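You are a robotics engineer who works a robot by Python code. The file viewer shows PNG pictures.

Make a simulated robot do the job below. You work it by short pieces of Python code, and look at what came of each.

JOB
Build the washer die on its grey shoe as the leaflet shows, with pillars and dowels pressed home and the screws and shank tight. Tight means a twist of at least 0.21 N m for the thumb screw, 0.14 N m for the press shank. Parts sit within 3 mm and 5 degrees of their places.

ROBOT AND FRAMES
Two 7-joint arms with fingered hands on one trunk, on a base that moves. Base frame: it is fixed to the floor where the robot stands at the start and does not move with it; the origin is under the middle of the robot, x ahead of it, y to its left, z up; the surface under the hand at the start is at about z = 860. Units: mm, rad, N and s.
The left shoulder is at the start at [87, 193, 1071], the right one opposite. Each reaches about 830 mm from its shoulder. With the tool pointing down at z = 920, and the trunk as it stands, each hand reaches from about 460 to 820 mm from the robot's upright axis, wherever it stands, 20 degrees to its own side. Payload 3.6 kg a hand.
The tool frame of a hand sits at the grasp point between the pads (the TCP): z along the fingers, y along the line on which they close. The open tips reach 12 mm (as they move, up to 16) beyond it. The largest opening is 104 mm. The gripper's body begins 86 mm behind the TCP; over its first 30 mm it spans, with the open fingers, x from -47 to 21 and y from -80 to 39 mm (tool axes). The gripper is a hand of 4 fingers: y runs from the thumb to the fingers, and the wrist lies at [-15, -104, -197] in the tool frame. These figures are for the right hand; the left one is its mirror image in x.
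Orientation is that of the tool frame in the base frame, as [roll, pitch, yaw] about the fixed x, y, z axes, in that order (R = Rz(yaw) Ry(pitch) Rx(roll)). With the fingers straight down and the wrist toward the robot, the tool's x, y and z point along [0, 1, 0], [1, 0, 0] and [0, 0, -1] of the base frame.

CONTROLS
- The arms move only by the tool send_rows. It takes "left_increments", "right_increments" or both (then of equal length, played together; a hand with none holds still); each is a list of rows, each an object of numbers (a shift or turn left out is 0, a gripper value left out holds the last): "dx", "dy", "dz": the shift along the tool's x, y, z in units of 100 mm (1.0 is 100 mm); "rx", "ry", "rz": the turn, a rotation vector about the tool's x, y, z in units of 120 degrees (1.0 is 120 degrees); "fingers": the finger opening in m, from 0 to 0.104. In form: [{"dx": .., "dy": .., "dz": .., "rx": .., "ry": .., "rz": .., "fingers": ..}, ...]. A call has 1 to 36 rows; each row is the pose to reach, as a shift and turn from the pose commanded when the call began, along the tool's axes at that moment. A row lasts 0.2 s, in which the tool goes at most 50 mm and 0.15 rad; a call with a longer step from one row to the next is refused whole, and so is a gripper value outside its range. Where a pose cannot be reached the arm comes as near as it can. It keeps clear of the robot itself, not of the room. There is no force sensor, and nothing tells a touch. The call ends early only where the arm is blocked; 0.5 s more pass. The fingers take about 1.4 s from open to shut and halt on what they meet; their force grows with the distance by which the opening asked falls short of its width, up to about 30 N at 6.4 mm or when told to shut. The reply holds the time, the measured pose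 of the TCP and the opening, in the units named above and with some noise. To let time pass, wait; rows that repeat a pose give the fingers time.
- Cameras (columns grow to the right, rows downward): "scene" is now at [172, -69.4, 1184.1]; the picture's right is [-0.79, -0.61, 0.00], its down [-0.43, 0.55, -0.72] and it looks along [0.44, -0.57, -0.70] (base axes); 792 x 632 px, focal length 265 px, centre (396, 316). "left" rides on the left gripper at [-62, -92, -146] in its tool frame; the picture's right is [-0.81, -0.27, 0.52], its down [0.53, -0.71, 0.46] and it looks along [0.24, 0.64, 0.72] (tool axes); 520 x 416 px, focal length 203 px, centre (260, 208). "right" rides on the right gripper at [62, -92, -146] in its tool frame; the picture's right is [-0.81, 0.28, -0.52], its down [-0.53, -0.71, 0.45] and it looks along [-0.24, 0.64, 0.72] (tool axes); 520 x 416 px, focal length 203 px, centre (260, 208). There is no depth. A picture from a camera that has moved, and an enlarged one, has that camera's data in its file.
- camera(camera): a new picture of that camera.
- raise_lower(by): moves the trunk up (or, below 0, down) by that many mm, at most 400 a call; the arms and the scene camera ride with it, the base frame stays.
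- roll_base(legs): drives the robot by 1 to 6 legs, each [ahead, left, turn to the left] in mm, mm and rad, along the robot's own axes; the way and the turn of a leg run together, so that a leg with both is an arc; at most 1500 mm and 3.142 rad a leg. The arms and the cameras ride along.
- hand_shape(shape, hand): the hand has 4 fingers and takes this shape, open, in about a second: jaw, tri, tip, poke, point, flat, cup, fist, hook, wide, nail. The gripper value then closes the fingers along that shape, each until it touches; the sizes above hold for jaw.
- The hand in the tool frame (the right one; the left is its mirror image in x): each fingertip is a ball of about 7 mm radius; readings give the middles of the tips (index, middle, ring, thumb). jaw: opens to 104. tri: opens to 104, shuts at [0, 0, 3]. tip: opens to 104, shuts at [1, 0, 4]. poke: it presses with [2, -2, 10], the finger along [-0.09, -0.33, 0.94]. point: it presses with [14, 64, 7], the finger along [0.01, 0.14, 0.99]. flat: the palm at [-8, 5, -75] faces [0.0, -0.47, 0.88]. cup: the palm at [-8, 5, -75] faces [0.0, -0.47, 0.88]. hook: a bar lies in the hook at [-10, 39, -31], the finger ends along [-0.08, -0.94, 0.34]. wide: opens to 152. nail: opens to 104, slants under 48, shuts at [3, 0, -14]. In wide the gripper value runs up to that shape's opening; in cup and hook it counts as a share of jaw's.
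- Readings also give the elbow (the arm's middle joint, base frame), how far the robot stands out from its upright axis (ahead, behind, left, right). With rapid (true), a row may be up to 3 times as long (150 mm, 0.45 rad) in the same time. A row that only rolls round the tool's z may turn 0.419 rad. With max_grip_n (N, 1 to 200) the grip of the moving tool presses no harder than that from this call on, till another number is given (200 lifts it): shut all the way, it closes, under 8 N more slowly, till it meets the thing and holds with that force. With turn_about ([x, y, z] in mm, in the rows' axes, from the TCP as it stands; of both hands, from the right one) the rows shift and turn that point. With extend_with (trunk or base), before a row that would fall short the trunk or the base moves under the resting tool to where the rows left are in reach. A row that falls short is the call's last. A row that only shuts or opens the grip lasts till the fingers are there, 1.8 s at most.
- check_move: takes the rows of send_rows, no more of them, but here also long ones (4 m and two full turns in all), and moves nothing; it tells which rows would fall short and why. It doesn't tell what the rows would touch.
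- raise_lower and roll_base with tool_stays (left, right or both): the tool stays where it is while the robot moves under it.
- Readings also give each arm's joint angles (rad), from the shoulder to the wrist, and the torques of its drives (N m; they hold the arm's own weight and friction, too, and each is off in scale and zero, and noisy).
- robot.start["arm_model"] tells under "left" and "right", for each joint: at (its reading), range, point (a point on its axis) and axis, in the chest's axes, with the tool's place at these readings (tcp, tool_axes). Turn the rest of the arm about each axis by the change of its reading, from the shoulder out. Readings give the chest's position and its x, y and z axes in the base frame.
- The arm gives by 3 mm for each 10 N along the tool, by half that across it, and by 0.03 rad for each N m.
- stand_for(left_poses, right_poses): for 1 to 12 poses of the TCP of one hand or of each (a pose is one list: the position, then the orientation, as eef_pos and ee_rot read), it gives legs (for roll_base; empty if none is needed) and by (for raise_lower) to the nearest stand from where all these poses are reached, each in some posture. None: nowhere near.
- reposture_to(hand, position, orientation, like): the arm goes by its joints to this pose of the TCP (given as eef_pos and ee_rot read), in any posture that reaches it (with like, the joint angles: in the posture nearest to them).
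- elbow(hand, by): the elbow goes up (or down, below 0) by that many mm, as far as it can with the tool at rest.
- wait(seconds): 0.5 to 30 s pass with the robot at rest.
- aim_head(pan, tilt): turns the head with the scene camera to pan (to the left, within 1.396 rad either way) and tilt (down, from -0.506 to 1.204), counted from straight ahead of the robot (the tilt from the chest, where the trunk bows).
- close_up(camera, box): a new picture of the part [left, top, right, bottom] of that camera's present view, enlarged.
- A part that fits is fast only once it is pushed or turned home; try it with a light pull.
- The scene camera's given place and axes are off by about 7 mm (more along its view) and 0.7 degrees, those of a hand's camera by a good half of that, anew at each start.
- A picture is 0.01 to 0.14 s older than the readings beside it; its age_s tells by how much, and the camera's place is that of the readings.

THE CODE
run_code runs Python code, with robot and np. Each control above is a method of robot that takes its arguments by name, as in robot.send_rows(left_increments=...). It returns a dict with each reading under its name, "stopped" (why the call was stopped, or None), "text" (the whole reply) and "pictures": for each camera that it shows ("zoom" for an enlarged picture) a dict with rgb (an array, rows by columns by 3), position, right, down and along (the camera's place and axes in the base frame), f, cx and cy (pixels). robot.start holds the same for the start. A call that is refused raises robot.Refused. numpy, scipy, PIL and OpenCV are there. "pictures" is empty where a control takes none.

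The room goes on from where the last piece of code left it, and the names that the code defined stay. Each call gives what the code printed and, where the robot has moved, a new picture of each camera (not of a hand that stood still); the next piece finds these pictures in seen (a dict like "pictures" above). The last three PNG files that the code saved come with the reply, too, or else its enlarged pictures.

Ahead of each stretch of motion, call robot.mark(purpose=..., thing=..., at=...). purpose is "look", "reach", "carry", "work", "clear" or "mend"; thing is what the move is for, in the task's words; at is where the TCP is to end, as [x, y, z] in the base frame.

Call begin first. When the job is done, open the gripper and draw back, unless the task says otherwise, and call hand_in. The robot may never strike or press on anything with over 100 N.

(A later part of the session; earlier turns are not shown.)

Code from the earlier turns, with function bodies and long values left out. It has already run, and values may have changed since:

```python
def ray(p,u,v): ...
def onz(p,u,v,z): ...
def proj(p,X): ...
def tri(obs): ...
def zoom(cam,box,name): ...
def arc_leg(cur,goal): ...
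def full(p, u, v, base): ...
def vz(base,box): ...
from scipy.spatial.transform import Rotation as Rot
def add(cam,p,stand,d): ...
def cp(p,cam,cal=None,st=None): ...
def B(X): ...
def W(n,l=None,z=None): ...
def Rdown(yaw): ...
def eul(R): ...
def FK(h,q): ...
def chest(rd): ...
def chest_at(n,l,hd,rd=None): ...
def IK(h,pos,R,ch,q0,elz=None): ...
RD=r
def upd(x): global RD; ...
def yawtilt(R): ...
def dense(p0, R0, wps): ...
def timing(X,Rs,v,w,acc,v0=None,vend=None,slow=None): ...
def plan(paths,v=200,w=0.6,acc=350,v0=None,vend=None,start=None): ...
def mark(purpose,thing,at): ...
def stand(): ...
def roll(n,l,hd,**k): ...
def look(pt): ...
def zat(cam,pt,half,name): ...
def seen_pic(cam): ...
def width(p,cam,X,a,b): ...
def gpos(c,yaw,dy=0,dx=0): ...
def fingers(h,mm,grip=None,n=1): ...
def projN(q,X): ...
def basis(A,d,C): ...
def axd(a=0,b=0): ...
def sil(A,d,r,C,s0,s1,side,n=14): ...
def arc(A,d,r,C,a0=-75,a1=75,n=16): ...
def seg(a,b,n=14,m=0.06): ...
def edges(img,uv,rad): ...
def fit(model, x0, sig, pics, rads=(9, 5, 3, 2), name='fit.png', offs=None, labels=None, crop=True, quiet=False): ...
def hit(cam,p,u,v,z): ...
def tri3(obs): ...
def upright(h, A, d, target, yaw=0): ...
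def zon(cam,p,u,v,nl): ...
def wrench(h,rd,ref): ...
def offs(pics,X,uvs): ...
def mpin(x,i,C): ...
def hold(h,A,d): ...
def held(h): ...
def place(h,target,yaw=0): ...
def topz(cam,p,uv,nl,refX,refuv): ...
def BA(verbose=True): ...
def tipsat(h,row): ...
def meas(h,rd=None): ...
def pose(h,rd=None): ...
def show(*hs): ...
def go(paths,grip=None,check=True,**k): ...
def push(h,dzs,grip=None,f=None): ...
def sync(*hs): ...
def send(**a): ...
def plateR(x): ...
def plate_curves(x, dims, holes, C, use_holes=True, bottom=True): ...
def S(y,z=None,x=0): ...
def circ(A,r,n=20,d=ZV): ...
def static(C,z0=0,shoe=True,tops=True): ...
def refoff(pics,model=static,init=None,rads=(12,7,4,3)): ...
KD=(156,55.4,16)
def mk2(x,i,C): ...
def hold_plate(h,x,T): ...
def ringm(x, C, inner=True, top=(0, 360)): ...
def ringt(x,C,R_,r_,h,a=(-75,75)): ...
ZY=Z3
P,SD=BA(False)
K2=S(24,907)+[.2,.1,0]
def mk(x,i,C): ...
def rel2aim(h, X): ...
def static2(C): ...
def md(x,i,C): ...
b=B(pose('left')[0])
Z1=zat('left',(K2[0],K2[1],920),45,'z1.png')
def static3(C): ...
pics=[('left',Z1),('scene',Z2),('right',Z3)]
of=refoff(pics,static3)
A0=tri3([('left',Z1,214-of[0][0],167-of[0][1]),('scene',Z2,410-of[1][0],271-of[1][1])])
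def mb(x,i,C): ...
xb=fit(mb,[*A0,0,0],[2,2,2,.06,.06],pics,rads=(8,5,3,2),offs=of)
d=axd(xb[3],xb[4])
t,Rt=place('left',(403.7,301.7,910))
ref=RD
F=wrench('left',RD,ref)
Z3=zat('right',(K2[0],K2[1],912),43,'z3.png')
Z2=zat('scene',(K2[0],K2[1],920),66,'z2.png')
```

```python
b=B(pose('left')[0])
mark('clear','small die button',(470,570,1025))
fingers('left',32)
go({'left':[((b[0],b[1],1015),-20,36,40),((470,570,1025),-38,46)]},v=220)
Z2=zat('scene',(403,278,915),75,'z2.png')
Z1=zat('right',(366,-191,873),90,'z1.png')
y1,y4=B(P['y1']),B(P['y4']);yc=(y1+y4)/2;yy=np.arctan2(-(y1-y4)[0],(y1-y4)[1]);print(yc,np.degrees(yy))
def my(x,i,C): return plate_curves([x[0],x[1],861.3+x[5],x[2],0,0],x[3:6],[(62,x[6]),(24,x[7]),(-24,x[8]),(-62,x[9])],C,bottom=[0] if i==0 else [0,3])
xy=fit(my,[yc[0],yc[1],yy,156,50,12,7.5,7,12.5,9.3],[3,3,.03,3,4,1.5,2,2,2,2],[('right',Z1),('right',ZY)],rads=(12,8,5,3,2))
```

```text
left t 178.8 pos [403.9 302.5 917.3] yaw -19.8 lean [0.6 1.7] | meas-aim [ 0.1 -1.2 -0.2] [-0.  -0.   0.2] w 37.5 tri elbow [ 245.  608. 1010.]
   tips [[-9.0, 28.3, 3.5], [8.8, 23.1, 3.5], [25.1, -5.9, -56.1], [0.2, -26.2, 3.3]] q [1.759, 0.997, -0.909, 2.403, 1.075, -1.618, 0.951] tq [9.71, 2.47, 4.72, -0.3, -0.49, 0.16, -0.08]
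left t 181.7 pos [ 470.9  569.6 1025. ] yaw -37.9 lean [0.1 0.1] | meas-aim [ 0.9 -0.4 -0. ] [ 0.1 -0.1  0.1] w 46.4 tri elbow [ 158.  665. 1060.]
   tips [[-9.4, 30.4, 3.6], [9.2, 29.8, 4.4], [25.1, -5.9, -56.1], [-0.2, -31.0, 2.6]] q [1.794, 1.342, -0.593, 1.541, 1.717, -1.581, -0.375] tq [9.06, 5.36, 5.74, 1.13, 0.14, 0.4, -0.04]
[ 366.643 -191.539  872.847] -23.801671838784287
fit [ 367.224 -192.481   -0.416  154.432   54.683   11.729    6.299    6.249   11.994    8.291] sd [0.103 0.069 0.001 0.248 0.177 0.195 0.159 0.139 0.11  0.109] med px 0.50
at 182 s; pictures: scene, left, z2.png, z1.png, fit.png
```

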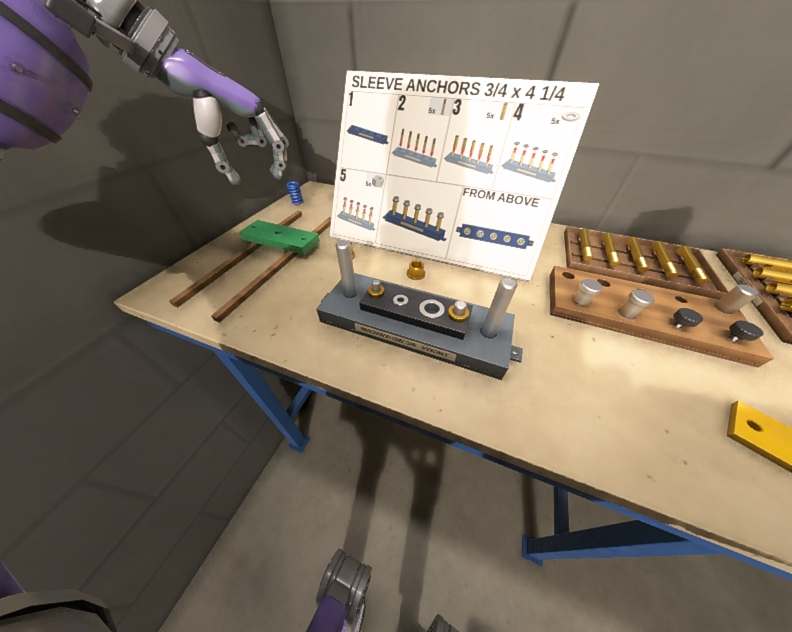

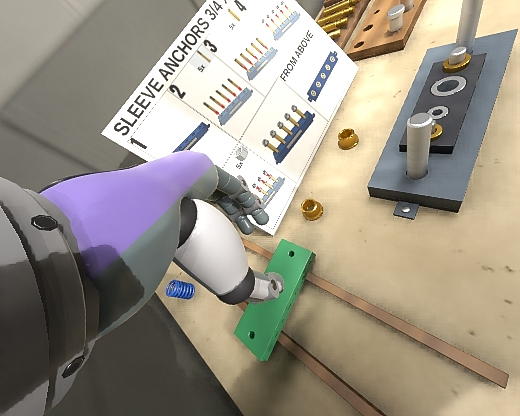

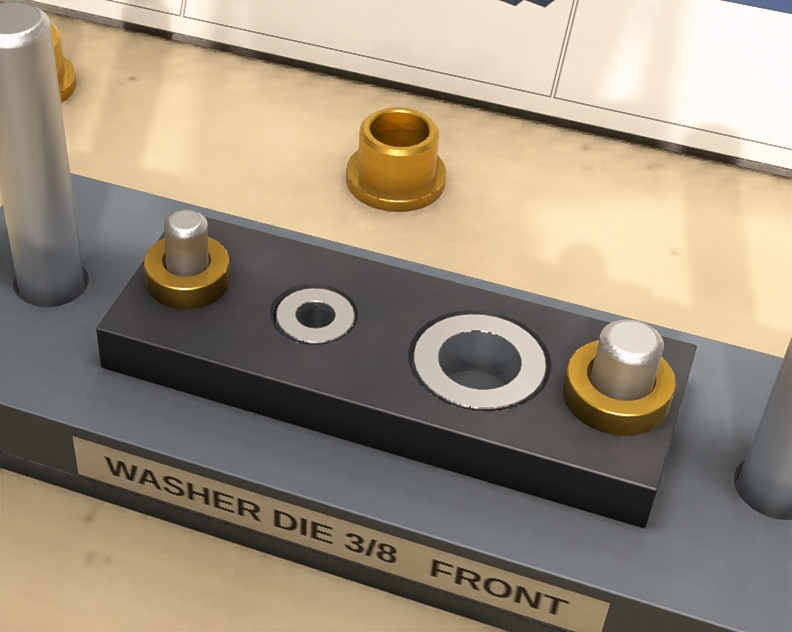

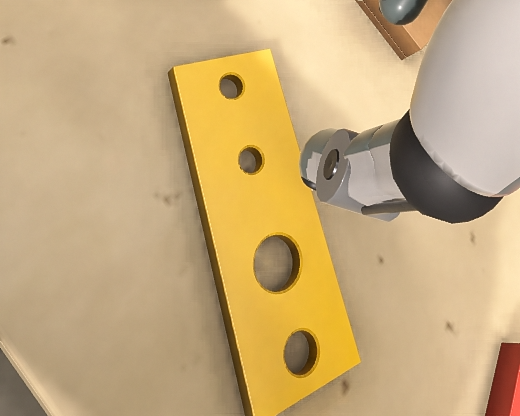

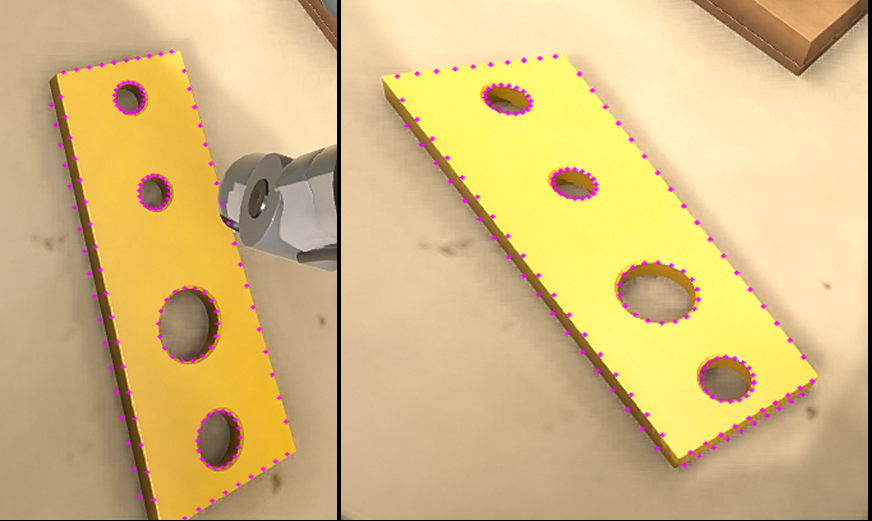

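```python
yw=np.degrees(xy[2])
g=gpos((366.9,-192.0,872.8),yw,0,-1.8)
mark('reach','yellow stripper plate',g);ref=RD
go({'right':[((g[0],g[1],925),yw,72,35),(g,yw,70)]},v=150,vend=(25,60))
print(wrench('right',RD,ref))
Z1=zat('right',(366,-170,873),100,'z1.png')
t=np.array([403.6,277.8+1.8,951])
b=B(pose('right')[0])
pth={'right':[((b[0]+15,b[1]+15,985),yw+5,None,60),((415,0,1005),0,None,80),((t[0]+3,t[1],1005),0,None,25),(t,0)]}
print(robot.check_move(**plan(pth,v=190,v0=(12,60)))['text'])
```

```text
right t 184.5 pos [ 367.  -191.5  873.4] yaw -23.8 lean [-0.   0.1] | meas-aim [-0.6 -1.1  0.6] [0.1 0.  0. ] w 68.9 tri elbow [  26. -323. 1064.]
   tips [[7.7, 41.3, 2.9], [-7.8, 41.7, 4.6], [-25.4, -6.5, -54.3], [-0.1, -42.9, 2.7]] q [1.773, 1.534, -1.162, 2.306, 0.979, -1.309, 1.178] tq [7.39, 4.5, 6.18, -0.31, -0.58, 0.33, 0.06]
(array([-11.7,  -0.7,  -1.4]), array([-0.4 , -2.67,  0.16]))
every row is in reach
right fingertips at the last pose, as now bent (base frame): [[463.0, -258.0, 947.0], [449.0, -265.0, 947.0], [411.0, -230.0, 1006.0], [416.0, -187.0, 948.0]]
at 185 s; pictures: scene, right, z1.png
```

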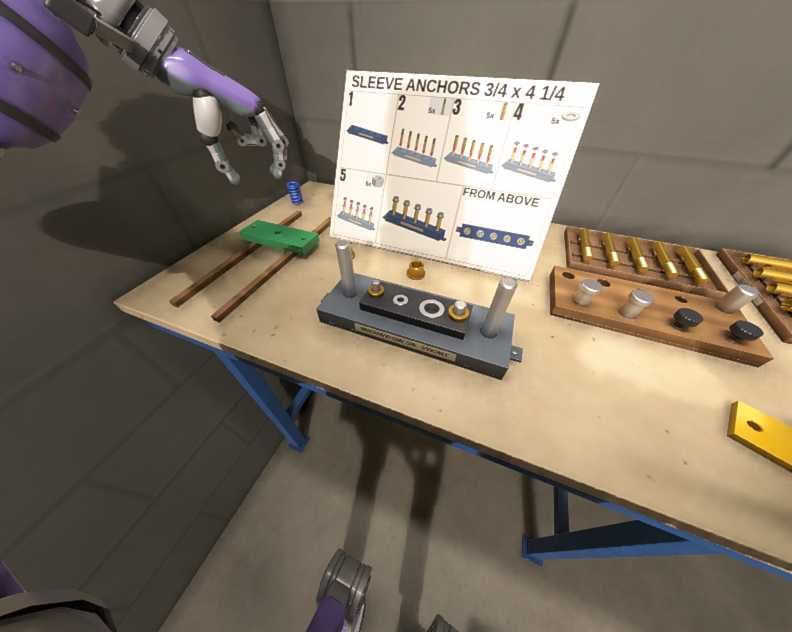

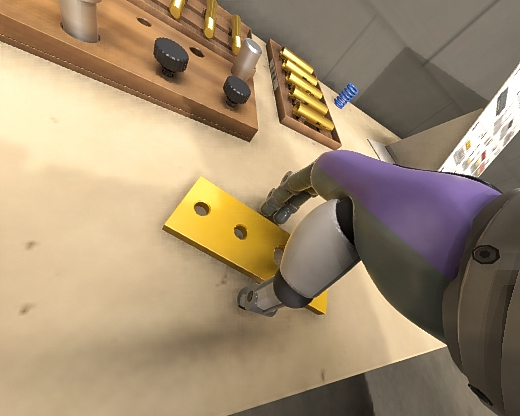

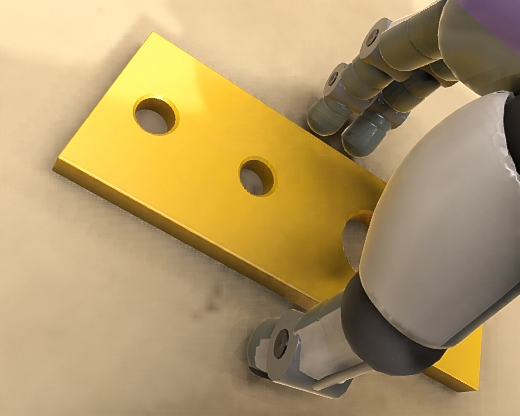

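```python
fingers('right',0,grip=22)
mark('carry','yellow stripper plate',t)
go(pth,v=190,v0=(12,60))
Z1=zat('right',(403,310,935),80,'z1.png')
Z2=zat('scene',(403,278,935),80,'z2.png')
Z3=zat('left',(403,278,935),65,'z3.png')
```

```text
right t 186.2 pos [ 367.2 -191.5  873.6] yaw -23.8 lean [-0.1  0.2] | meas-aim [-0.4 -1.1  0.8] [0.2 0.1 0. ] w 48.1 tri elbow [  24. -321. 1064.]
   tips [[9.0, 33.8, 3.9], [-9.7, 34.2, 4.5], [-24.7, -7.5, -61.0], [-0.5, -30.4, 3.1]] q [1.775, 1.532, -1.162, 2.304, 0.984, -1.311, 1.175] tq [7.83, 3.87, 6.15, -0.47, -0.28, 0.01, -0.05]
right t 190.9 pos [403.1 279.6 950.2] yaw 0.1 lean [-0.   0.1] | meas-aim [-0.5  0.  -0.8] [0.1 0.  0.1] w 0.0 tri elbow [ 314.  -29. 1143.]
   tips [[8.0, 1.5, 2.0], [-10.5, -5.2, -2.4], [-25.1, -4.2, -66.0], [1.3, 11.4, -3.2]] q [2.402, 0.061, -1.525, 1.866, 1.169, -1.653, 1.7] tq [14.85, 1.9, 6.61, -1.86, -0.61, -0.07, 0.01]
at 191 s; pictures: scene, right, z1.png, z2.png, z3.png
```

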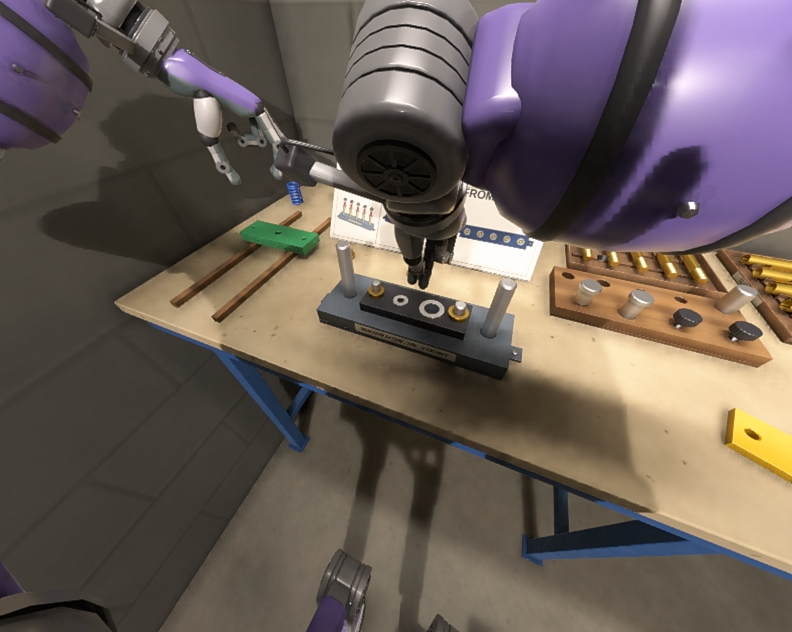

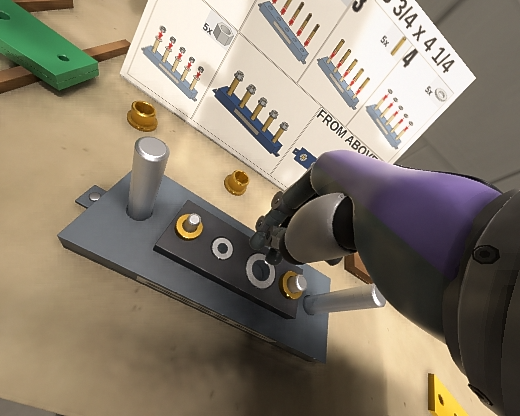

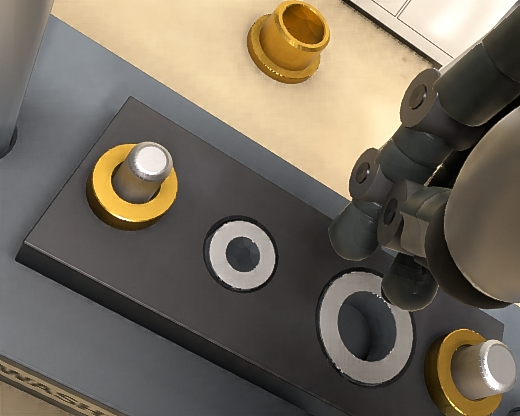

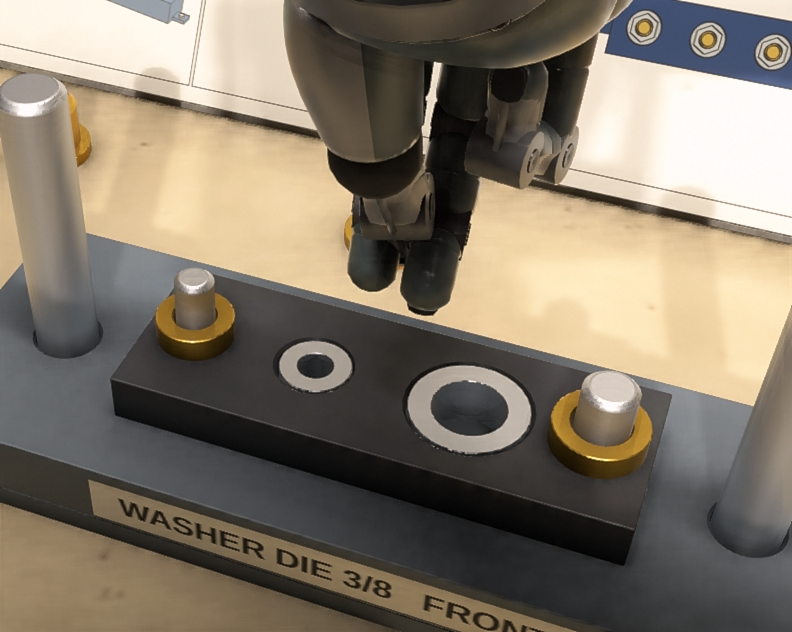

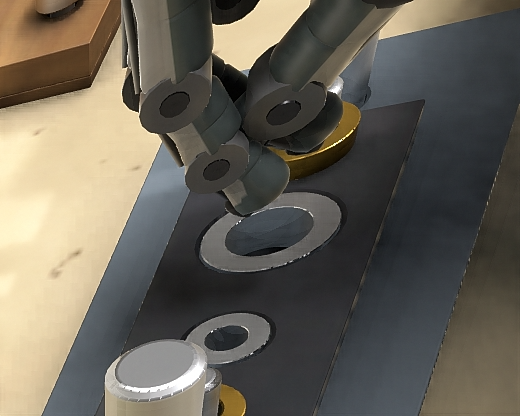

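```python
b=B(pose('right')[0])
mark('mend','yellow stripper plate',(360,-190,872))
go({'right':[((b[0]+3,b[1],1005),0,50,25),((415,0,1005),0,72,80),((362,-185,945),-24,72)]},v=240)
Z1=zat('right',(362,-180,873),100,'z1.png')
Z2=zoom('scene',[660,385,792,491],'z2.png')
```

```text
right t 194.3 pos [ 360.8 -187.   946.5] yaw -23.7 lean [-0.1  0.2] | meas-aim [-1.2 -2.   1.5] [0.2 0.1 0.3] w 70.3 tri elbow [  28. -324. 1076.]
   tips [[9.0, 43.0, 4.7], [-8.6, 42.8, 3.6], [-25.2, -6.3, -56.7], [0.3, -44.2, 3.2]] q [2.239, 1.511, -1.354, 2.295, 1.189, -1.487, 1.1] tq [7.33, -1.09, 5.98, -1.53, -0.61, 0.24, -0.01]
at 194 s; pictures: scene, right, z1.png, z2.png
```

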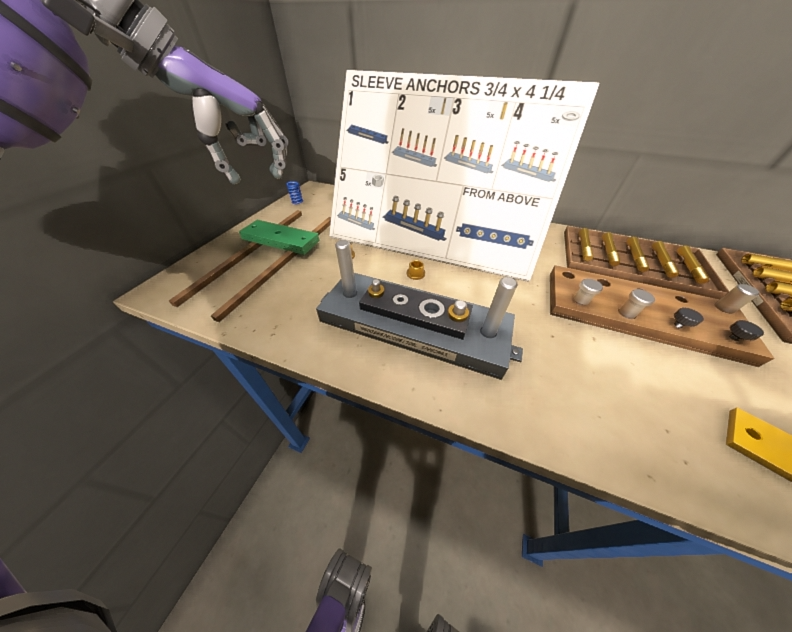

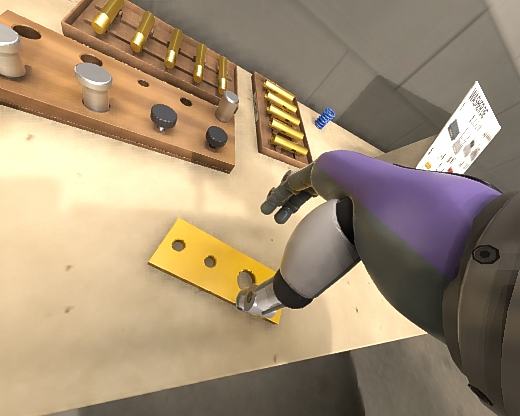

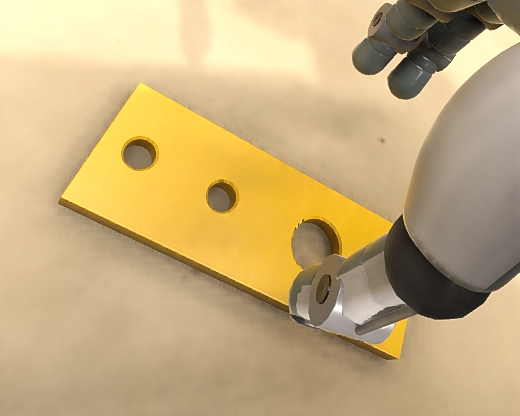

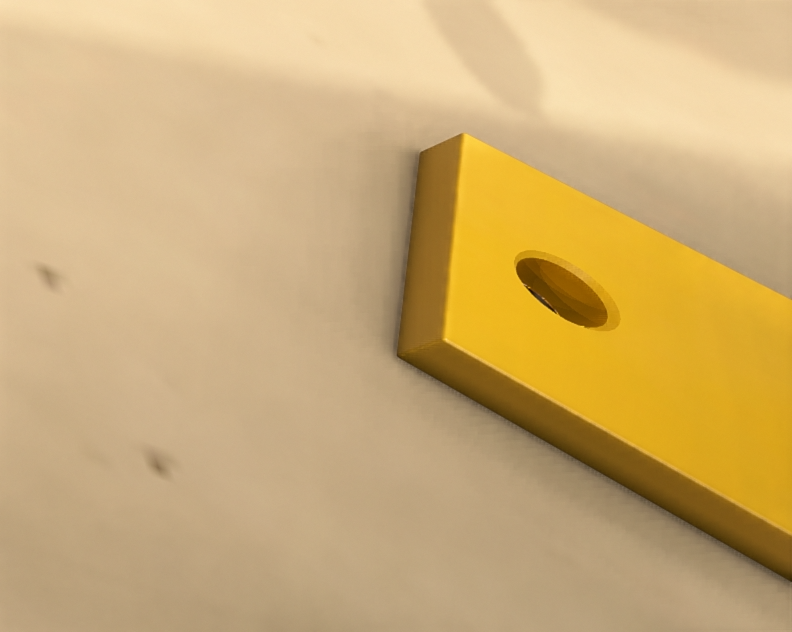

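```python
a=hit('right',Z1,140,153,872.8);b_=hit('right',Z1,222,196,872.8);u_=(a-b_)/np.linalg.norm(a-b_);c_=a-u_*62;print(c_,np.degrees(np.arctan2(-u_[0],u_[1])))
YH=[(62,6.4),(24,6.4),(-24,12.1),(-62,8.4)]
def my(x,i,C): return plate_curves([x[0],x[1],x[3],x[2],0,0],(155.6,55.4,x[4]),YH,C,bottom=[0] if i==0 else [0,1])
xy=fit(my,[c_[0],c_[1],np.arctan2(-u_[0],u_[1]),872.8,12],[3,3,.03,1.5,1.5],[('right',Z1),('scene',Z2)],rads=(12,8,5,3,2))
Z3=zat('scene',(540,-80,900),90,'z3.png')
```

```text
[ 356.621 -184.724  872.8  ] -23.092712657391708
fit [ 355.841 -185.018   -0.4    873.509    8.909] sd [0.069 0.115 0.001 0.131 0.096] med px 0.48
at 194 s; pictures: fit.png, z3.png
```

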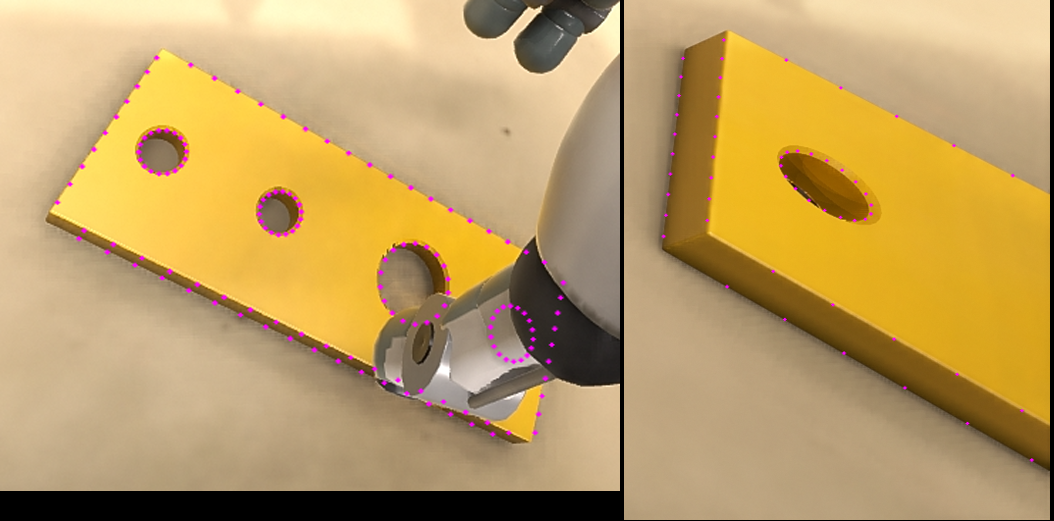

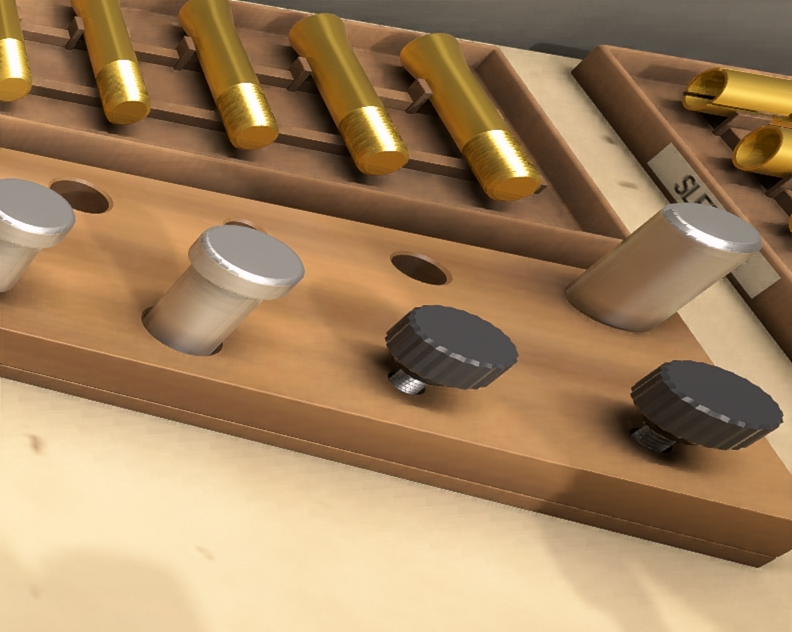

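```python
fb=hit('scene',Z2,397,356,861.3);bb=hit('scene',Z2,419,152,861.3)
print(zon('scene',Z2,443,339,fb),zon('scene',Z2,463,133,bb))
yw=np.degrees(xy[2])
Ry=Rdown(yw)@Rot.from_euler('x',-1.0,degrees=True).as_matrix()
cy=(np.array([xy[0],xy[1],868.3])+np.r_[rel2aim('right',[xy[0],xy[1],871])[:2],868.3])/2+[1,0,0]
g=gpos(cy,yw,0,-1.8);print(g)
mark('mend','yellow stripper plate',g)
go({'right':[((g[0],g[1],900),Ry,68,12),(g,Ry,66)]},v=100,vend=(12,30))
fingers('right',0,grip=16)
Z1=zat('right',(356,-175,870),70,'z1.png')
push('right',[3,8,15,22])
Z2=zat('right',(356,-175,885),70,'z2.png')
Z3=zoom('scene',[660,375,792,481],'z3.png')
```

```text
(np.float64(870.6), array([0., 0.])) (np.float64(870.7), array([-0.1, -0.1]))
[ 358.175 -182.469  868.3  ]
right t 196.1 pos [ 358.  -182.3  871.8] yaw -23.0 lean [ 0.7 -0.3] | meas-aim [-0.1  0.2  3.5] [ 0.1  0.2 -0.1] w 64.7 tri elbow [  18. -322. 1071.]
   tips [[9.0, 40.5, 3.6], [-8.3, 39.9, 3.7], [-25.5, -6.0, -54.6], [-0.5, -41.5, 3.3]] q [2.056, 1.555, -1.463, 2.358, 0.955, -1.297, 1.208] tq [4.31, 0.61, 3.42, -0.54, 0.1, -0.13, -0.11]
right t 196.8 pos [ 358.2 -182.1  871.9] yaw -22.9 lean [ 0.8 -0.3] | meas-aim [0.1 0.3 3.6] [0.1 0.1 0.1] w 59.5 tri elbow [  18. -322. 1071.]
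   tips [[9.5, 35.1, 3.6], [-8.7, 34.5, 4.6], [-25.5, -6.0, -54.6], [-0.4, -40.7, 3.7]] q [2.056, 1.555, -1.463, 2.358, 0.956, -1.299, 1.208] tq [4.13, 1.39, 3.27, -0.56, -0.05, -0.01, -0.04]
asked 22 went [-0.2 -0.7 18.5]
right t 198.1 pos [ 358.  -182.8  890.4] yaw -22.9 lean [ 1.  -0.3] | meas-aim [-0.2 -0.3  0.1] [ 0. -0. -0.] w 51.3 tri elbow [  18. -324. 1071.]
   tips [[9.5, 38.0, 4.4], [-8.8, 36.5, 3.2], [-25.5, -6.0, -54.6], [-0.3, -27.1, 3.1]] q [2.084, 1.557, -1.417, 2.361, 1.009, -1.34, 1.18] tq [7.04, 0.88, 6.15, -0.95, -0.52, 0.17, 0.01]
at 198 s; pictures: scene, right, z1.png, z2.png, z3.png
```

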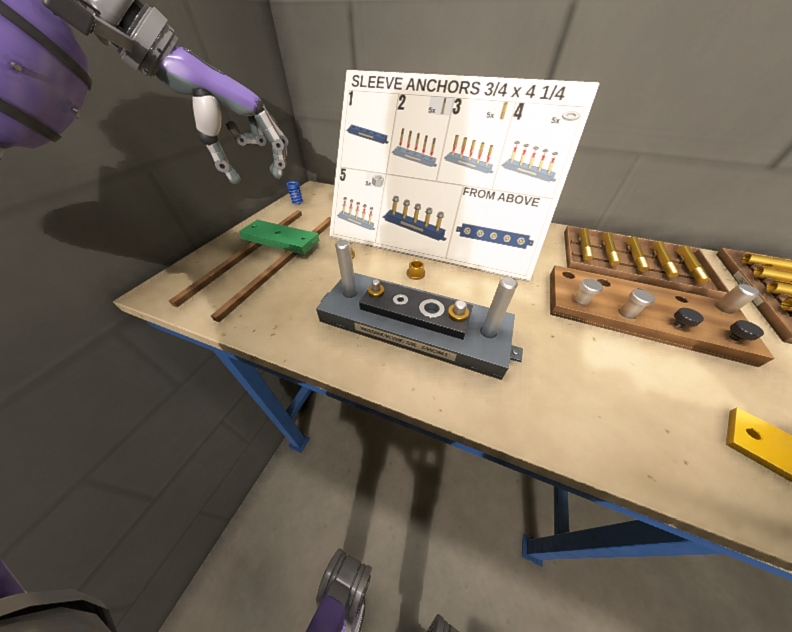

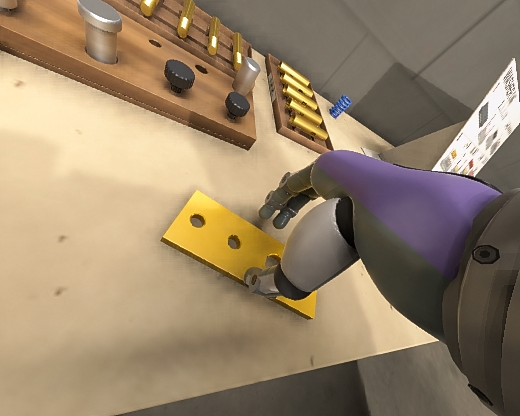

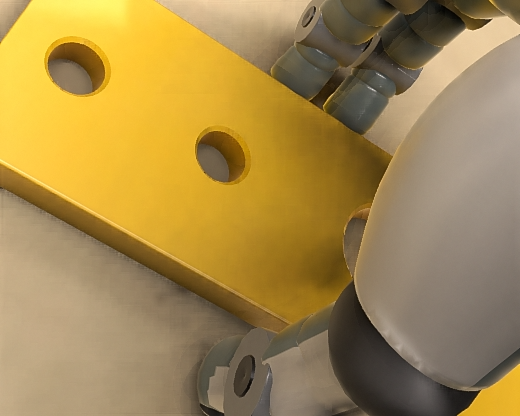

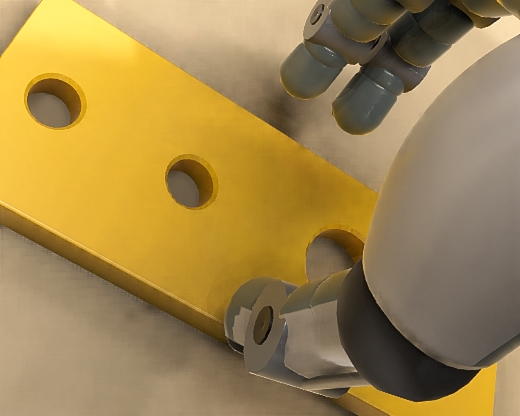

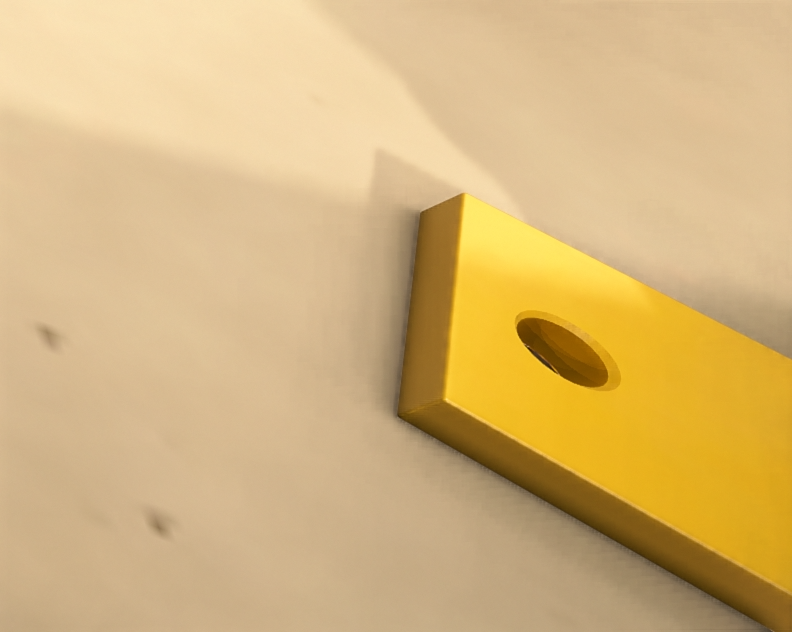

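```python
g2=np.array([g[0]-0.8,g[1]+0.3,872.6])
mark('mend','yellow stripper plate',g2)
fingers('right',64)
go({'right':[(g2,Ry,64)]},v=40)
fingers('right',0,grip=9)
upd(robot.wait(seconds=0.5));show('right')
Z1=zat('right',(356,-175,870),70,'z1.png')
```

```text
right t 199.0 pos [ 358.1 -182.8  890.6] yaw -22.9 lean [ 1.  -0.3] | meas-aim [-0.1 -0.3  0.3] [ 0. -0. -0.] w 62.3 tri elbow [  20. -322. 1072.]
   tips [[9.2, 39.1, 4.0], [-8.8, 38.9, 4.4], [-25.5, -6.0, -54.6], [0.5, -40.0, 3.3]] q [2.086, 1.555, -1.417, 2.361, 1.011, -1.342, 1.18] tq [7.14, 0.92, 6.18, -0.63, -0.59, 0.26, 0.01]
right t 199.9 pos [ 358.1 -181.9  872.8] yaw -22.9 lean [ 0.9 -0.4] | meas-aim [0.8 0.3 0.2] [-0.1  0.  -0. ] w 62.4 tri elbow [  19. -321. 1071.]
   tips [[9.2, 39.1, 4.0], [-8.8, 38.9, 4.4], [-25.5, -6.0, -54.6], [0.5, -40.0, 3.3]] q [2.04, 1.557, -1.445, 2.367, 0.951, -1.302, 1.211] tq [7.03, 1.91, 6.1, -0.48, -0.66, 0.32, 0.04]
right t 201.4 pos [ 358.2 -182.   873. ] yaw -22.9 lean [ 0.9 -0.3] | meas-aim [0.8 0.2 0.4] [0.1 0.  0.1] w 51.3 tri elbow [  19. -321. 1071.]
   tips [[8.9, 34.9, 4.6], [-8.7, 35.0, 3.6], [-25.0, -7.7, -60.0], [0.4, -31.9, 3.3]] q [2.042, 1.557, -1.443, 2.365, 0.953, -1.304, 1.211] tq [6.52, 1.51, 6.02, -0.27, -0.46, 0.18, 0.05]
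right t 201.9 pos [ 358.2 -182.   873. ] yaw -22.9 lean [ 1.  -0.6] | meas-aim [0.8 0.2 0.4] [-0.2 -0.  -0. ] w 51.3 tri elbow [  19. -321. 1071.]
   tips [[8.9, 34.9, 4.6], [-8.7, 35.0, 3.6], [-24.8, -5.6, -64.3], [0.4, -31.9, 3.3]] q [2.042, 1.557, -1.443, 2.365, 0.953, -1.304, 1.211] tq [7.26, 1.03, 6.11, -0.16, -0.46, 0.24, 0.0]
at 202 s; pictures: scene, right, z1.png
```

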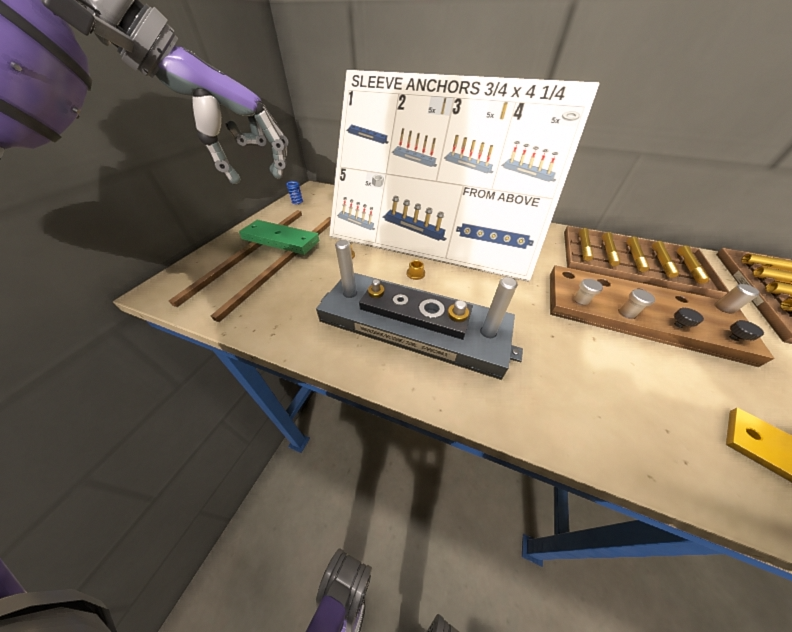

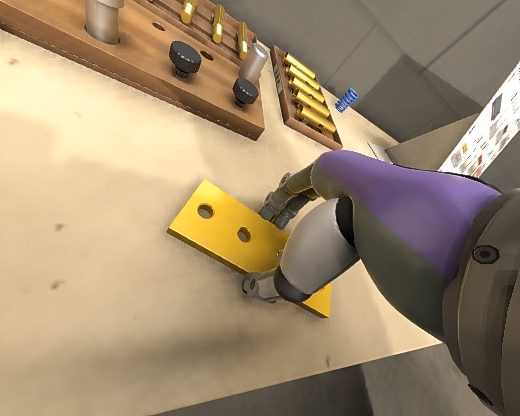

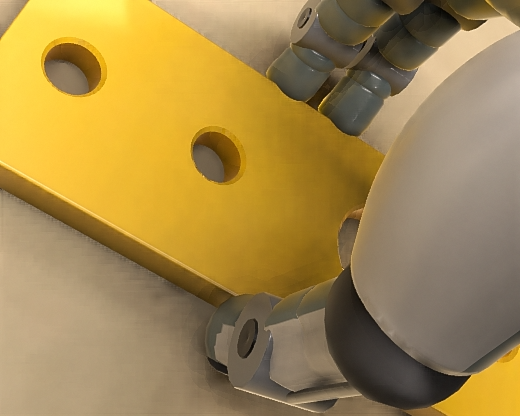

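```python
push('right',[-2.5,-5,-5])
push('right',[0,1,4,7,12,18,24],grip=16,f=0)
Z2=zat('right',(356,-175,888),70,'z2.png')
Z3=zoom('scene',[660,375,792,481],'z3.png')
```

```text
asked -5 went [-0.3 -0.1 -0.4]
right t 202.7 pos [ 357.9 -182.1  872.6] yaw -22.9 lean [ 1.  -0.1] | meas-aim [0.5 0.1 5. ] [ 0.3 -0.1  0.1] w 51.8 tri elbow [  19. -325. 1068.]
   tips [[8.9, 34.9, 4.6], [-8.7, 35.0, 3.6], [-24.1, -5.2, -64.2], [0.4, -31.9, 3.3]] q [2.037, 1.559, -1.443, 2.363, 0.953, -1.297, 1.21] tq [3.53, 1.58, 2.71, -0.52, 0.39, -0.38, -0.17]
asked 24 went [ 0.7  0.5 19. ]
right t 204.5 pos [ 358.6 -181.6  891.6] yaw -22.9 lean [ 0.9 -0.2] | meas-aim [1.3 0.6 0. ] [ 0.2 -0.   0.1] w 49.5 tri elbow [  19. -322. 1069.]
   tips [[9.1, 33.6, 4.0], [-7.8, 34.0, 3.5], [-25.4, -3.3, -65.7], [0.4, -31.9, 3.3]] q [2.066, 1.555, -1.395, 2.363, 1.012, -1.346, 1.182] tq [9.84, 0.81, 8.39, -1.03, -1.1, 0.5, 0.04]
at 204 s; pictures: scene, right, z2.png, z3.png
```

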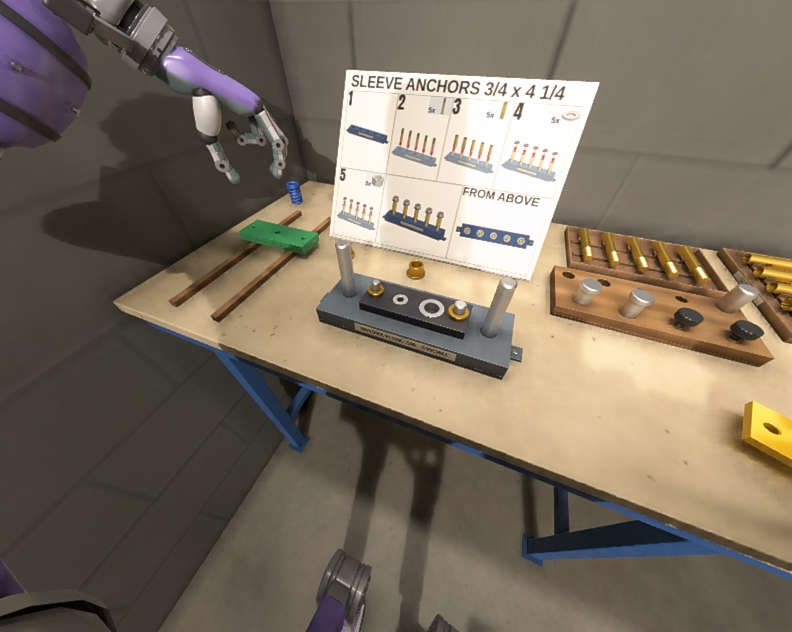

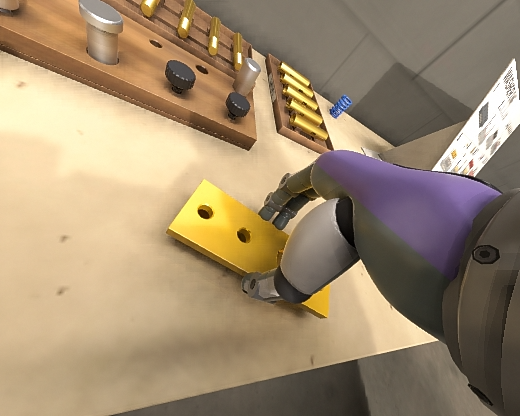

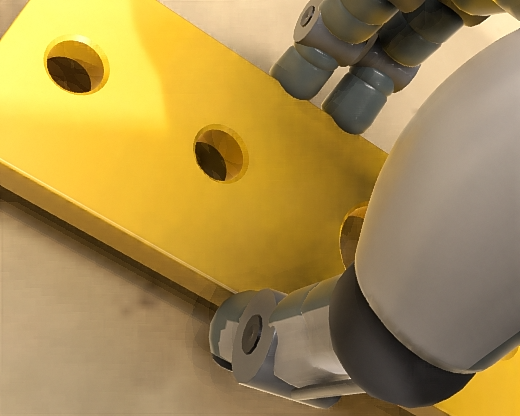

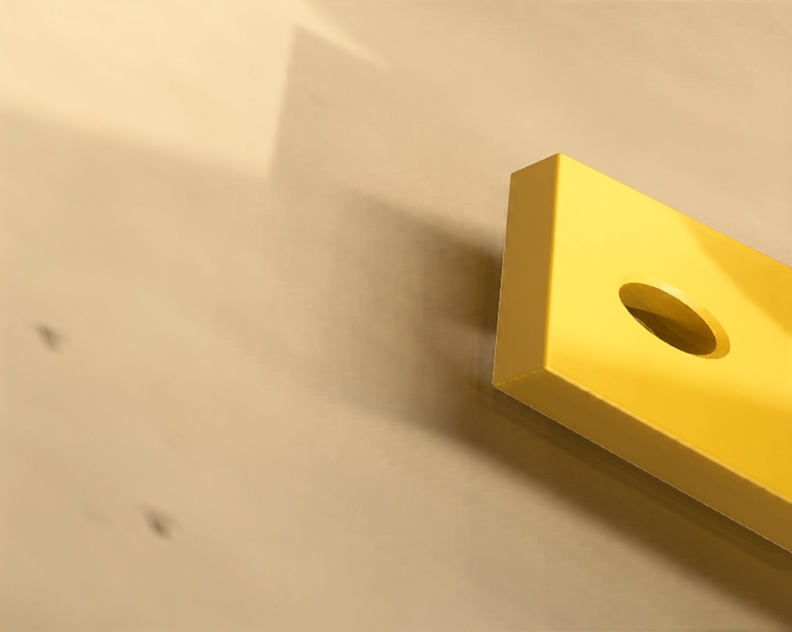

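```python
b=B(pose('right')[0])
R0y=Rdown(0)@Rot.from_euler('x',-1.0,degrees=True).as_matrix()
t=np.array([402.4,277.8+1.8,951])
mark('carry','yellow stripper plate',t)
go({'right':[((385,-110,945),Rdown(-15)@Rot.from_euler('x',-1.0,degrees=True).as_matrix(),None,60),((412,30,1004),R0y,None,50),((t[0]+3,t[1],1004),R0y,None,22),(t,R0y)]},v=170,acc=280)
Z1=zat('right',(403,310,935),80,'z1.png')
Z2=zat('scene',(403,278,935),80,'z2.png')
Z3=zat('left',(403,278,935),65,'z3.png')
```

```text
right t 208.8 pos [400.9 280.5 952.3] yaw -0.1 lean [ 1.1 -0.1] | meas-aim [-1.5  0.9  1.3] [-0.1 -0.1 -0.1] w 32.8 tri elbow [ 318.  -20. 1140.]
   tips [[7.0, 19.3, 2.9], [-8.8, 20.0, 0.9], [-25.0, -3.9, -66.7], [0.2, -11.9, 0.0]] q [2.402, 0.054, -1.515, 1.874, 1.155, -1.674, 1.709] tq [13.35, 1.99, 5.34, -2.91, -1.16, -0.18, 0.02]
at 209 s; pictures: scene, right, z1.png, z2.png, z3.png
```

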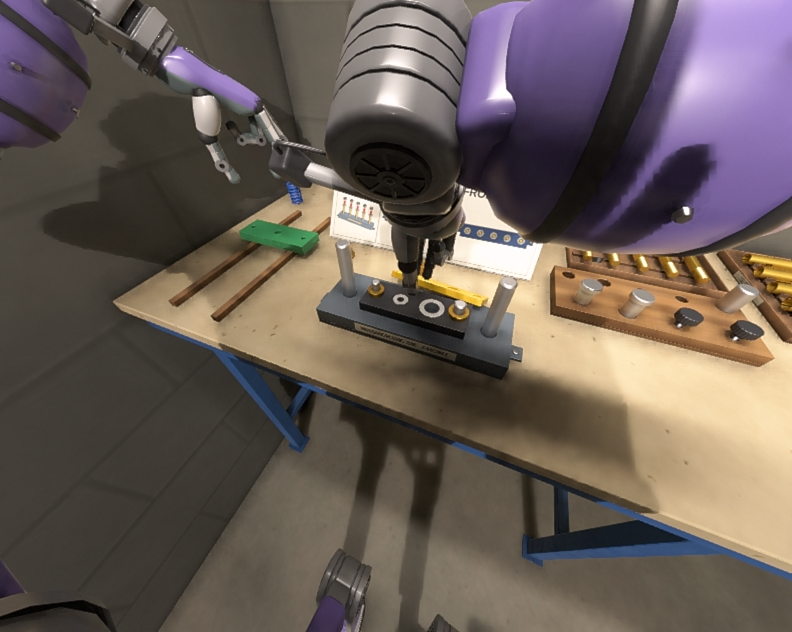

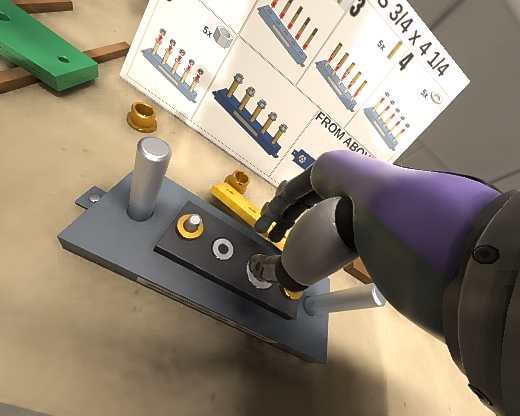

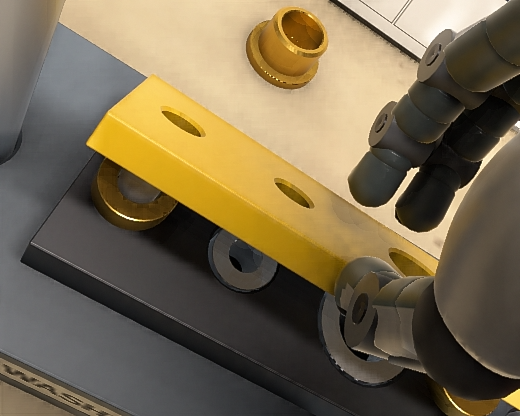

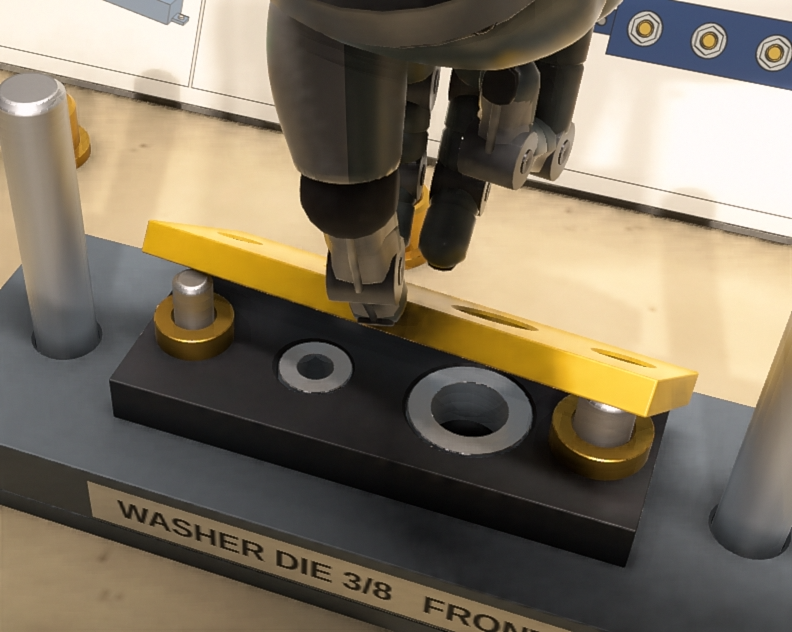

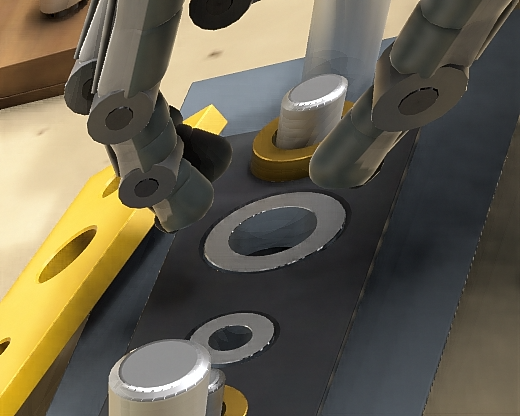

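```python
time.sleep(1.0)
Z1=zat('right',(480,300,880),110,'z1.png')
Z2=zat('scene',(450,290,890),110,'z2.png')
Z3=zat('left',(460,290,890),90,'z3.png')
```

```text
at 210 s; pictures: z1.png, z2.png, z3.png
```

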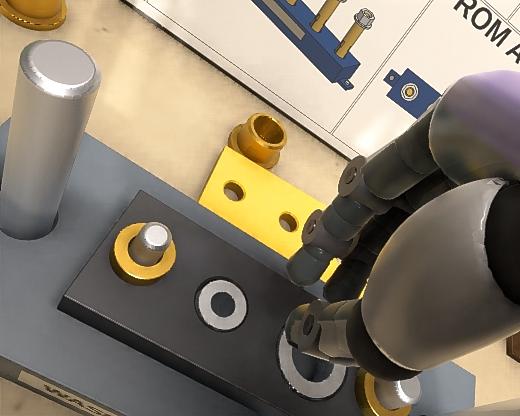

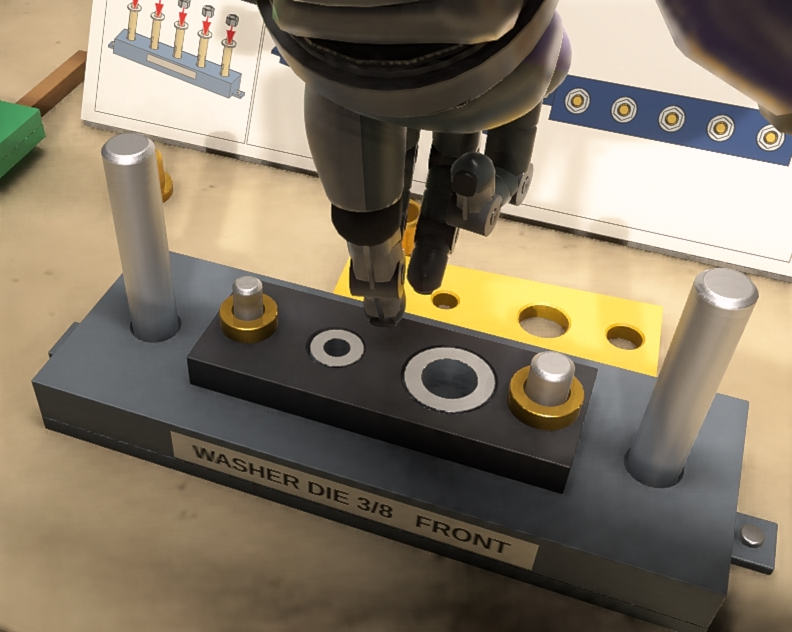

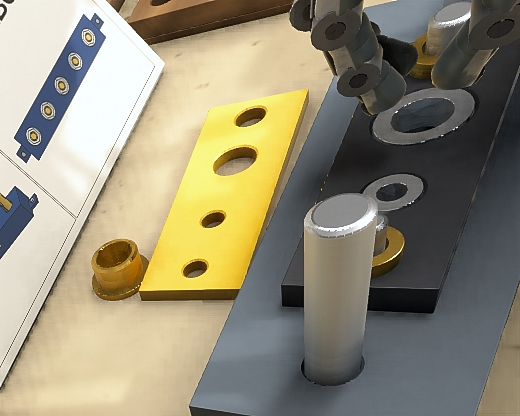

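```python
a=hit('left',Z3,195,268,871);b_=hit('left',Z3,250,117,871);u_=(a-b_)/np.linalg.norm(a-b_);c_=(a+b_)/2;print(c_,np.linalg.norm(a-b_),np.degrees(np.arctan2(-u_[0],u_[1])))
pics=[('right',Z1),('scene',Z2),('left',Z3)]
of=refoff(pics,static3)
def my(x,i,C): return plate_curves([x[0],x[1],x[3],x[2],0,0],(155.6,55.4,x[4]),YH,C,bottom=[[],[],[0,1]][i])
xy=fit(my,[c_[0],c_[1],np.arctan2(-u_[0],u_[1]),871,10],[3,3,.03,1.5,1.5],pics,rads=(8,5,3,2),offs=of)
print(tri3([('right',Z1,266,129),('left',Z3,115,254)]))
Za=zat('left',(c_[0],c_[1]-30,871),43,'z1.png')
Zb=zat('scene',(c_[0],c_[1]-30,871),66,'z2.png')
```

```text
[491.866 253.644 871.   ] 123.00445154972347 4.049203764898339
right off [-4.   0.9] inl 82 / 178 sd [0.21 0.21]
scene off [-0.2 -0.7] inl 237 / 325 sd [0.12 0.12]
left off [1.8 0.9] inl 151 / 233 sd [0.14 0.18]
fit [493.378 252.418   0.066 870.099   9.292] sd [0.1   0.081 0.002 0.114 0.305] med px 0.43
tri [530.6 318.9 887.1] [[0.3, -0.2], [0.2, 0.3]]
[530.61  318.91  887.065]
at 210 s; pictures: fit.png, z1.png, z2.png
```

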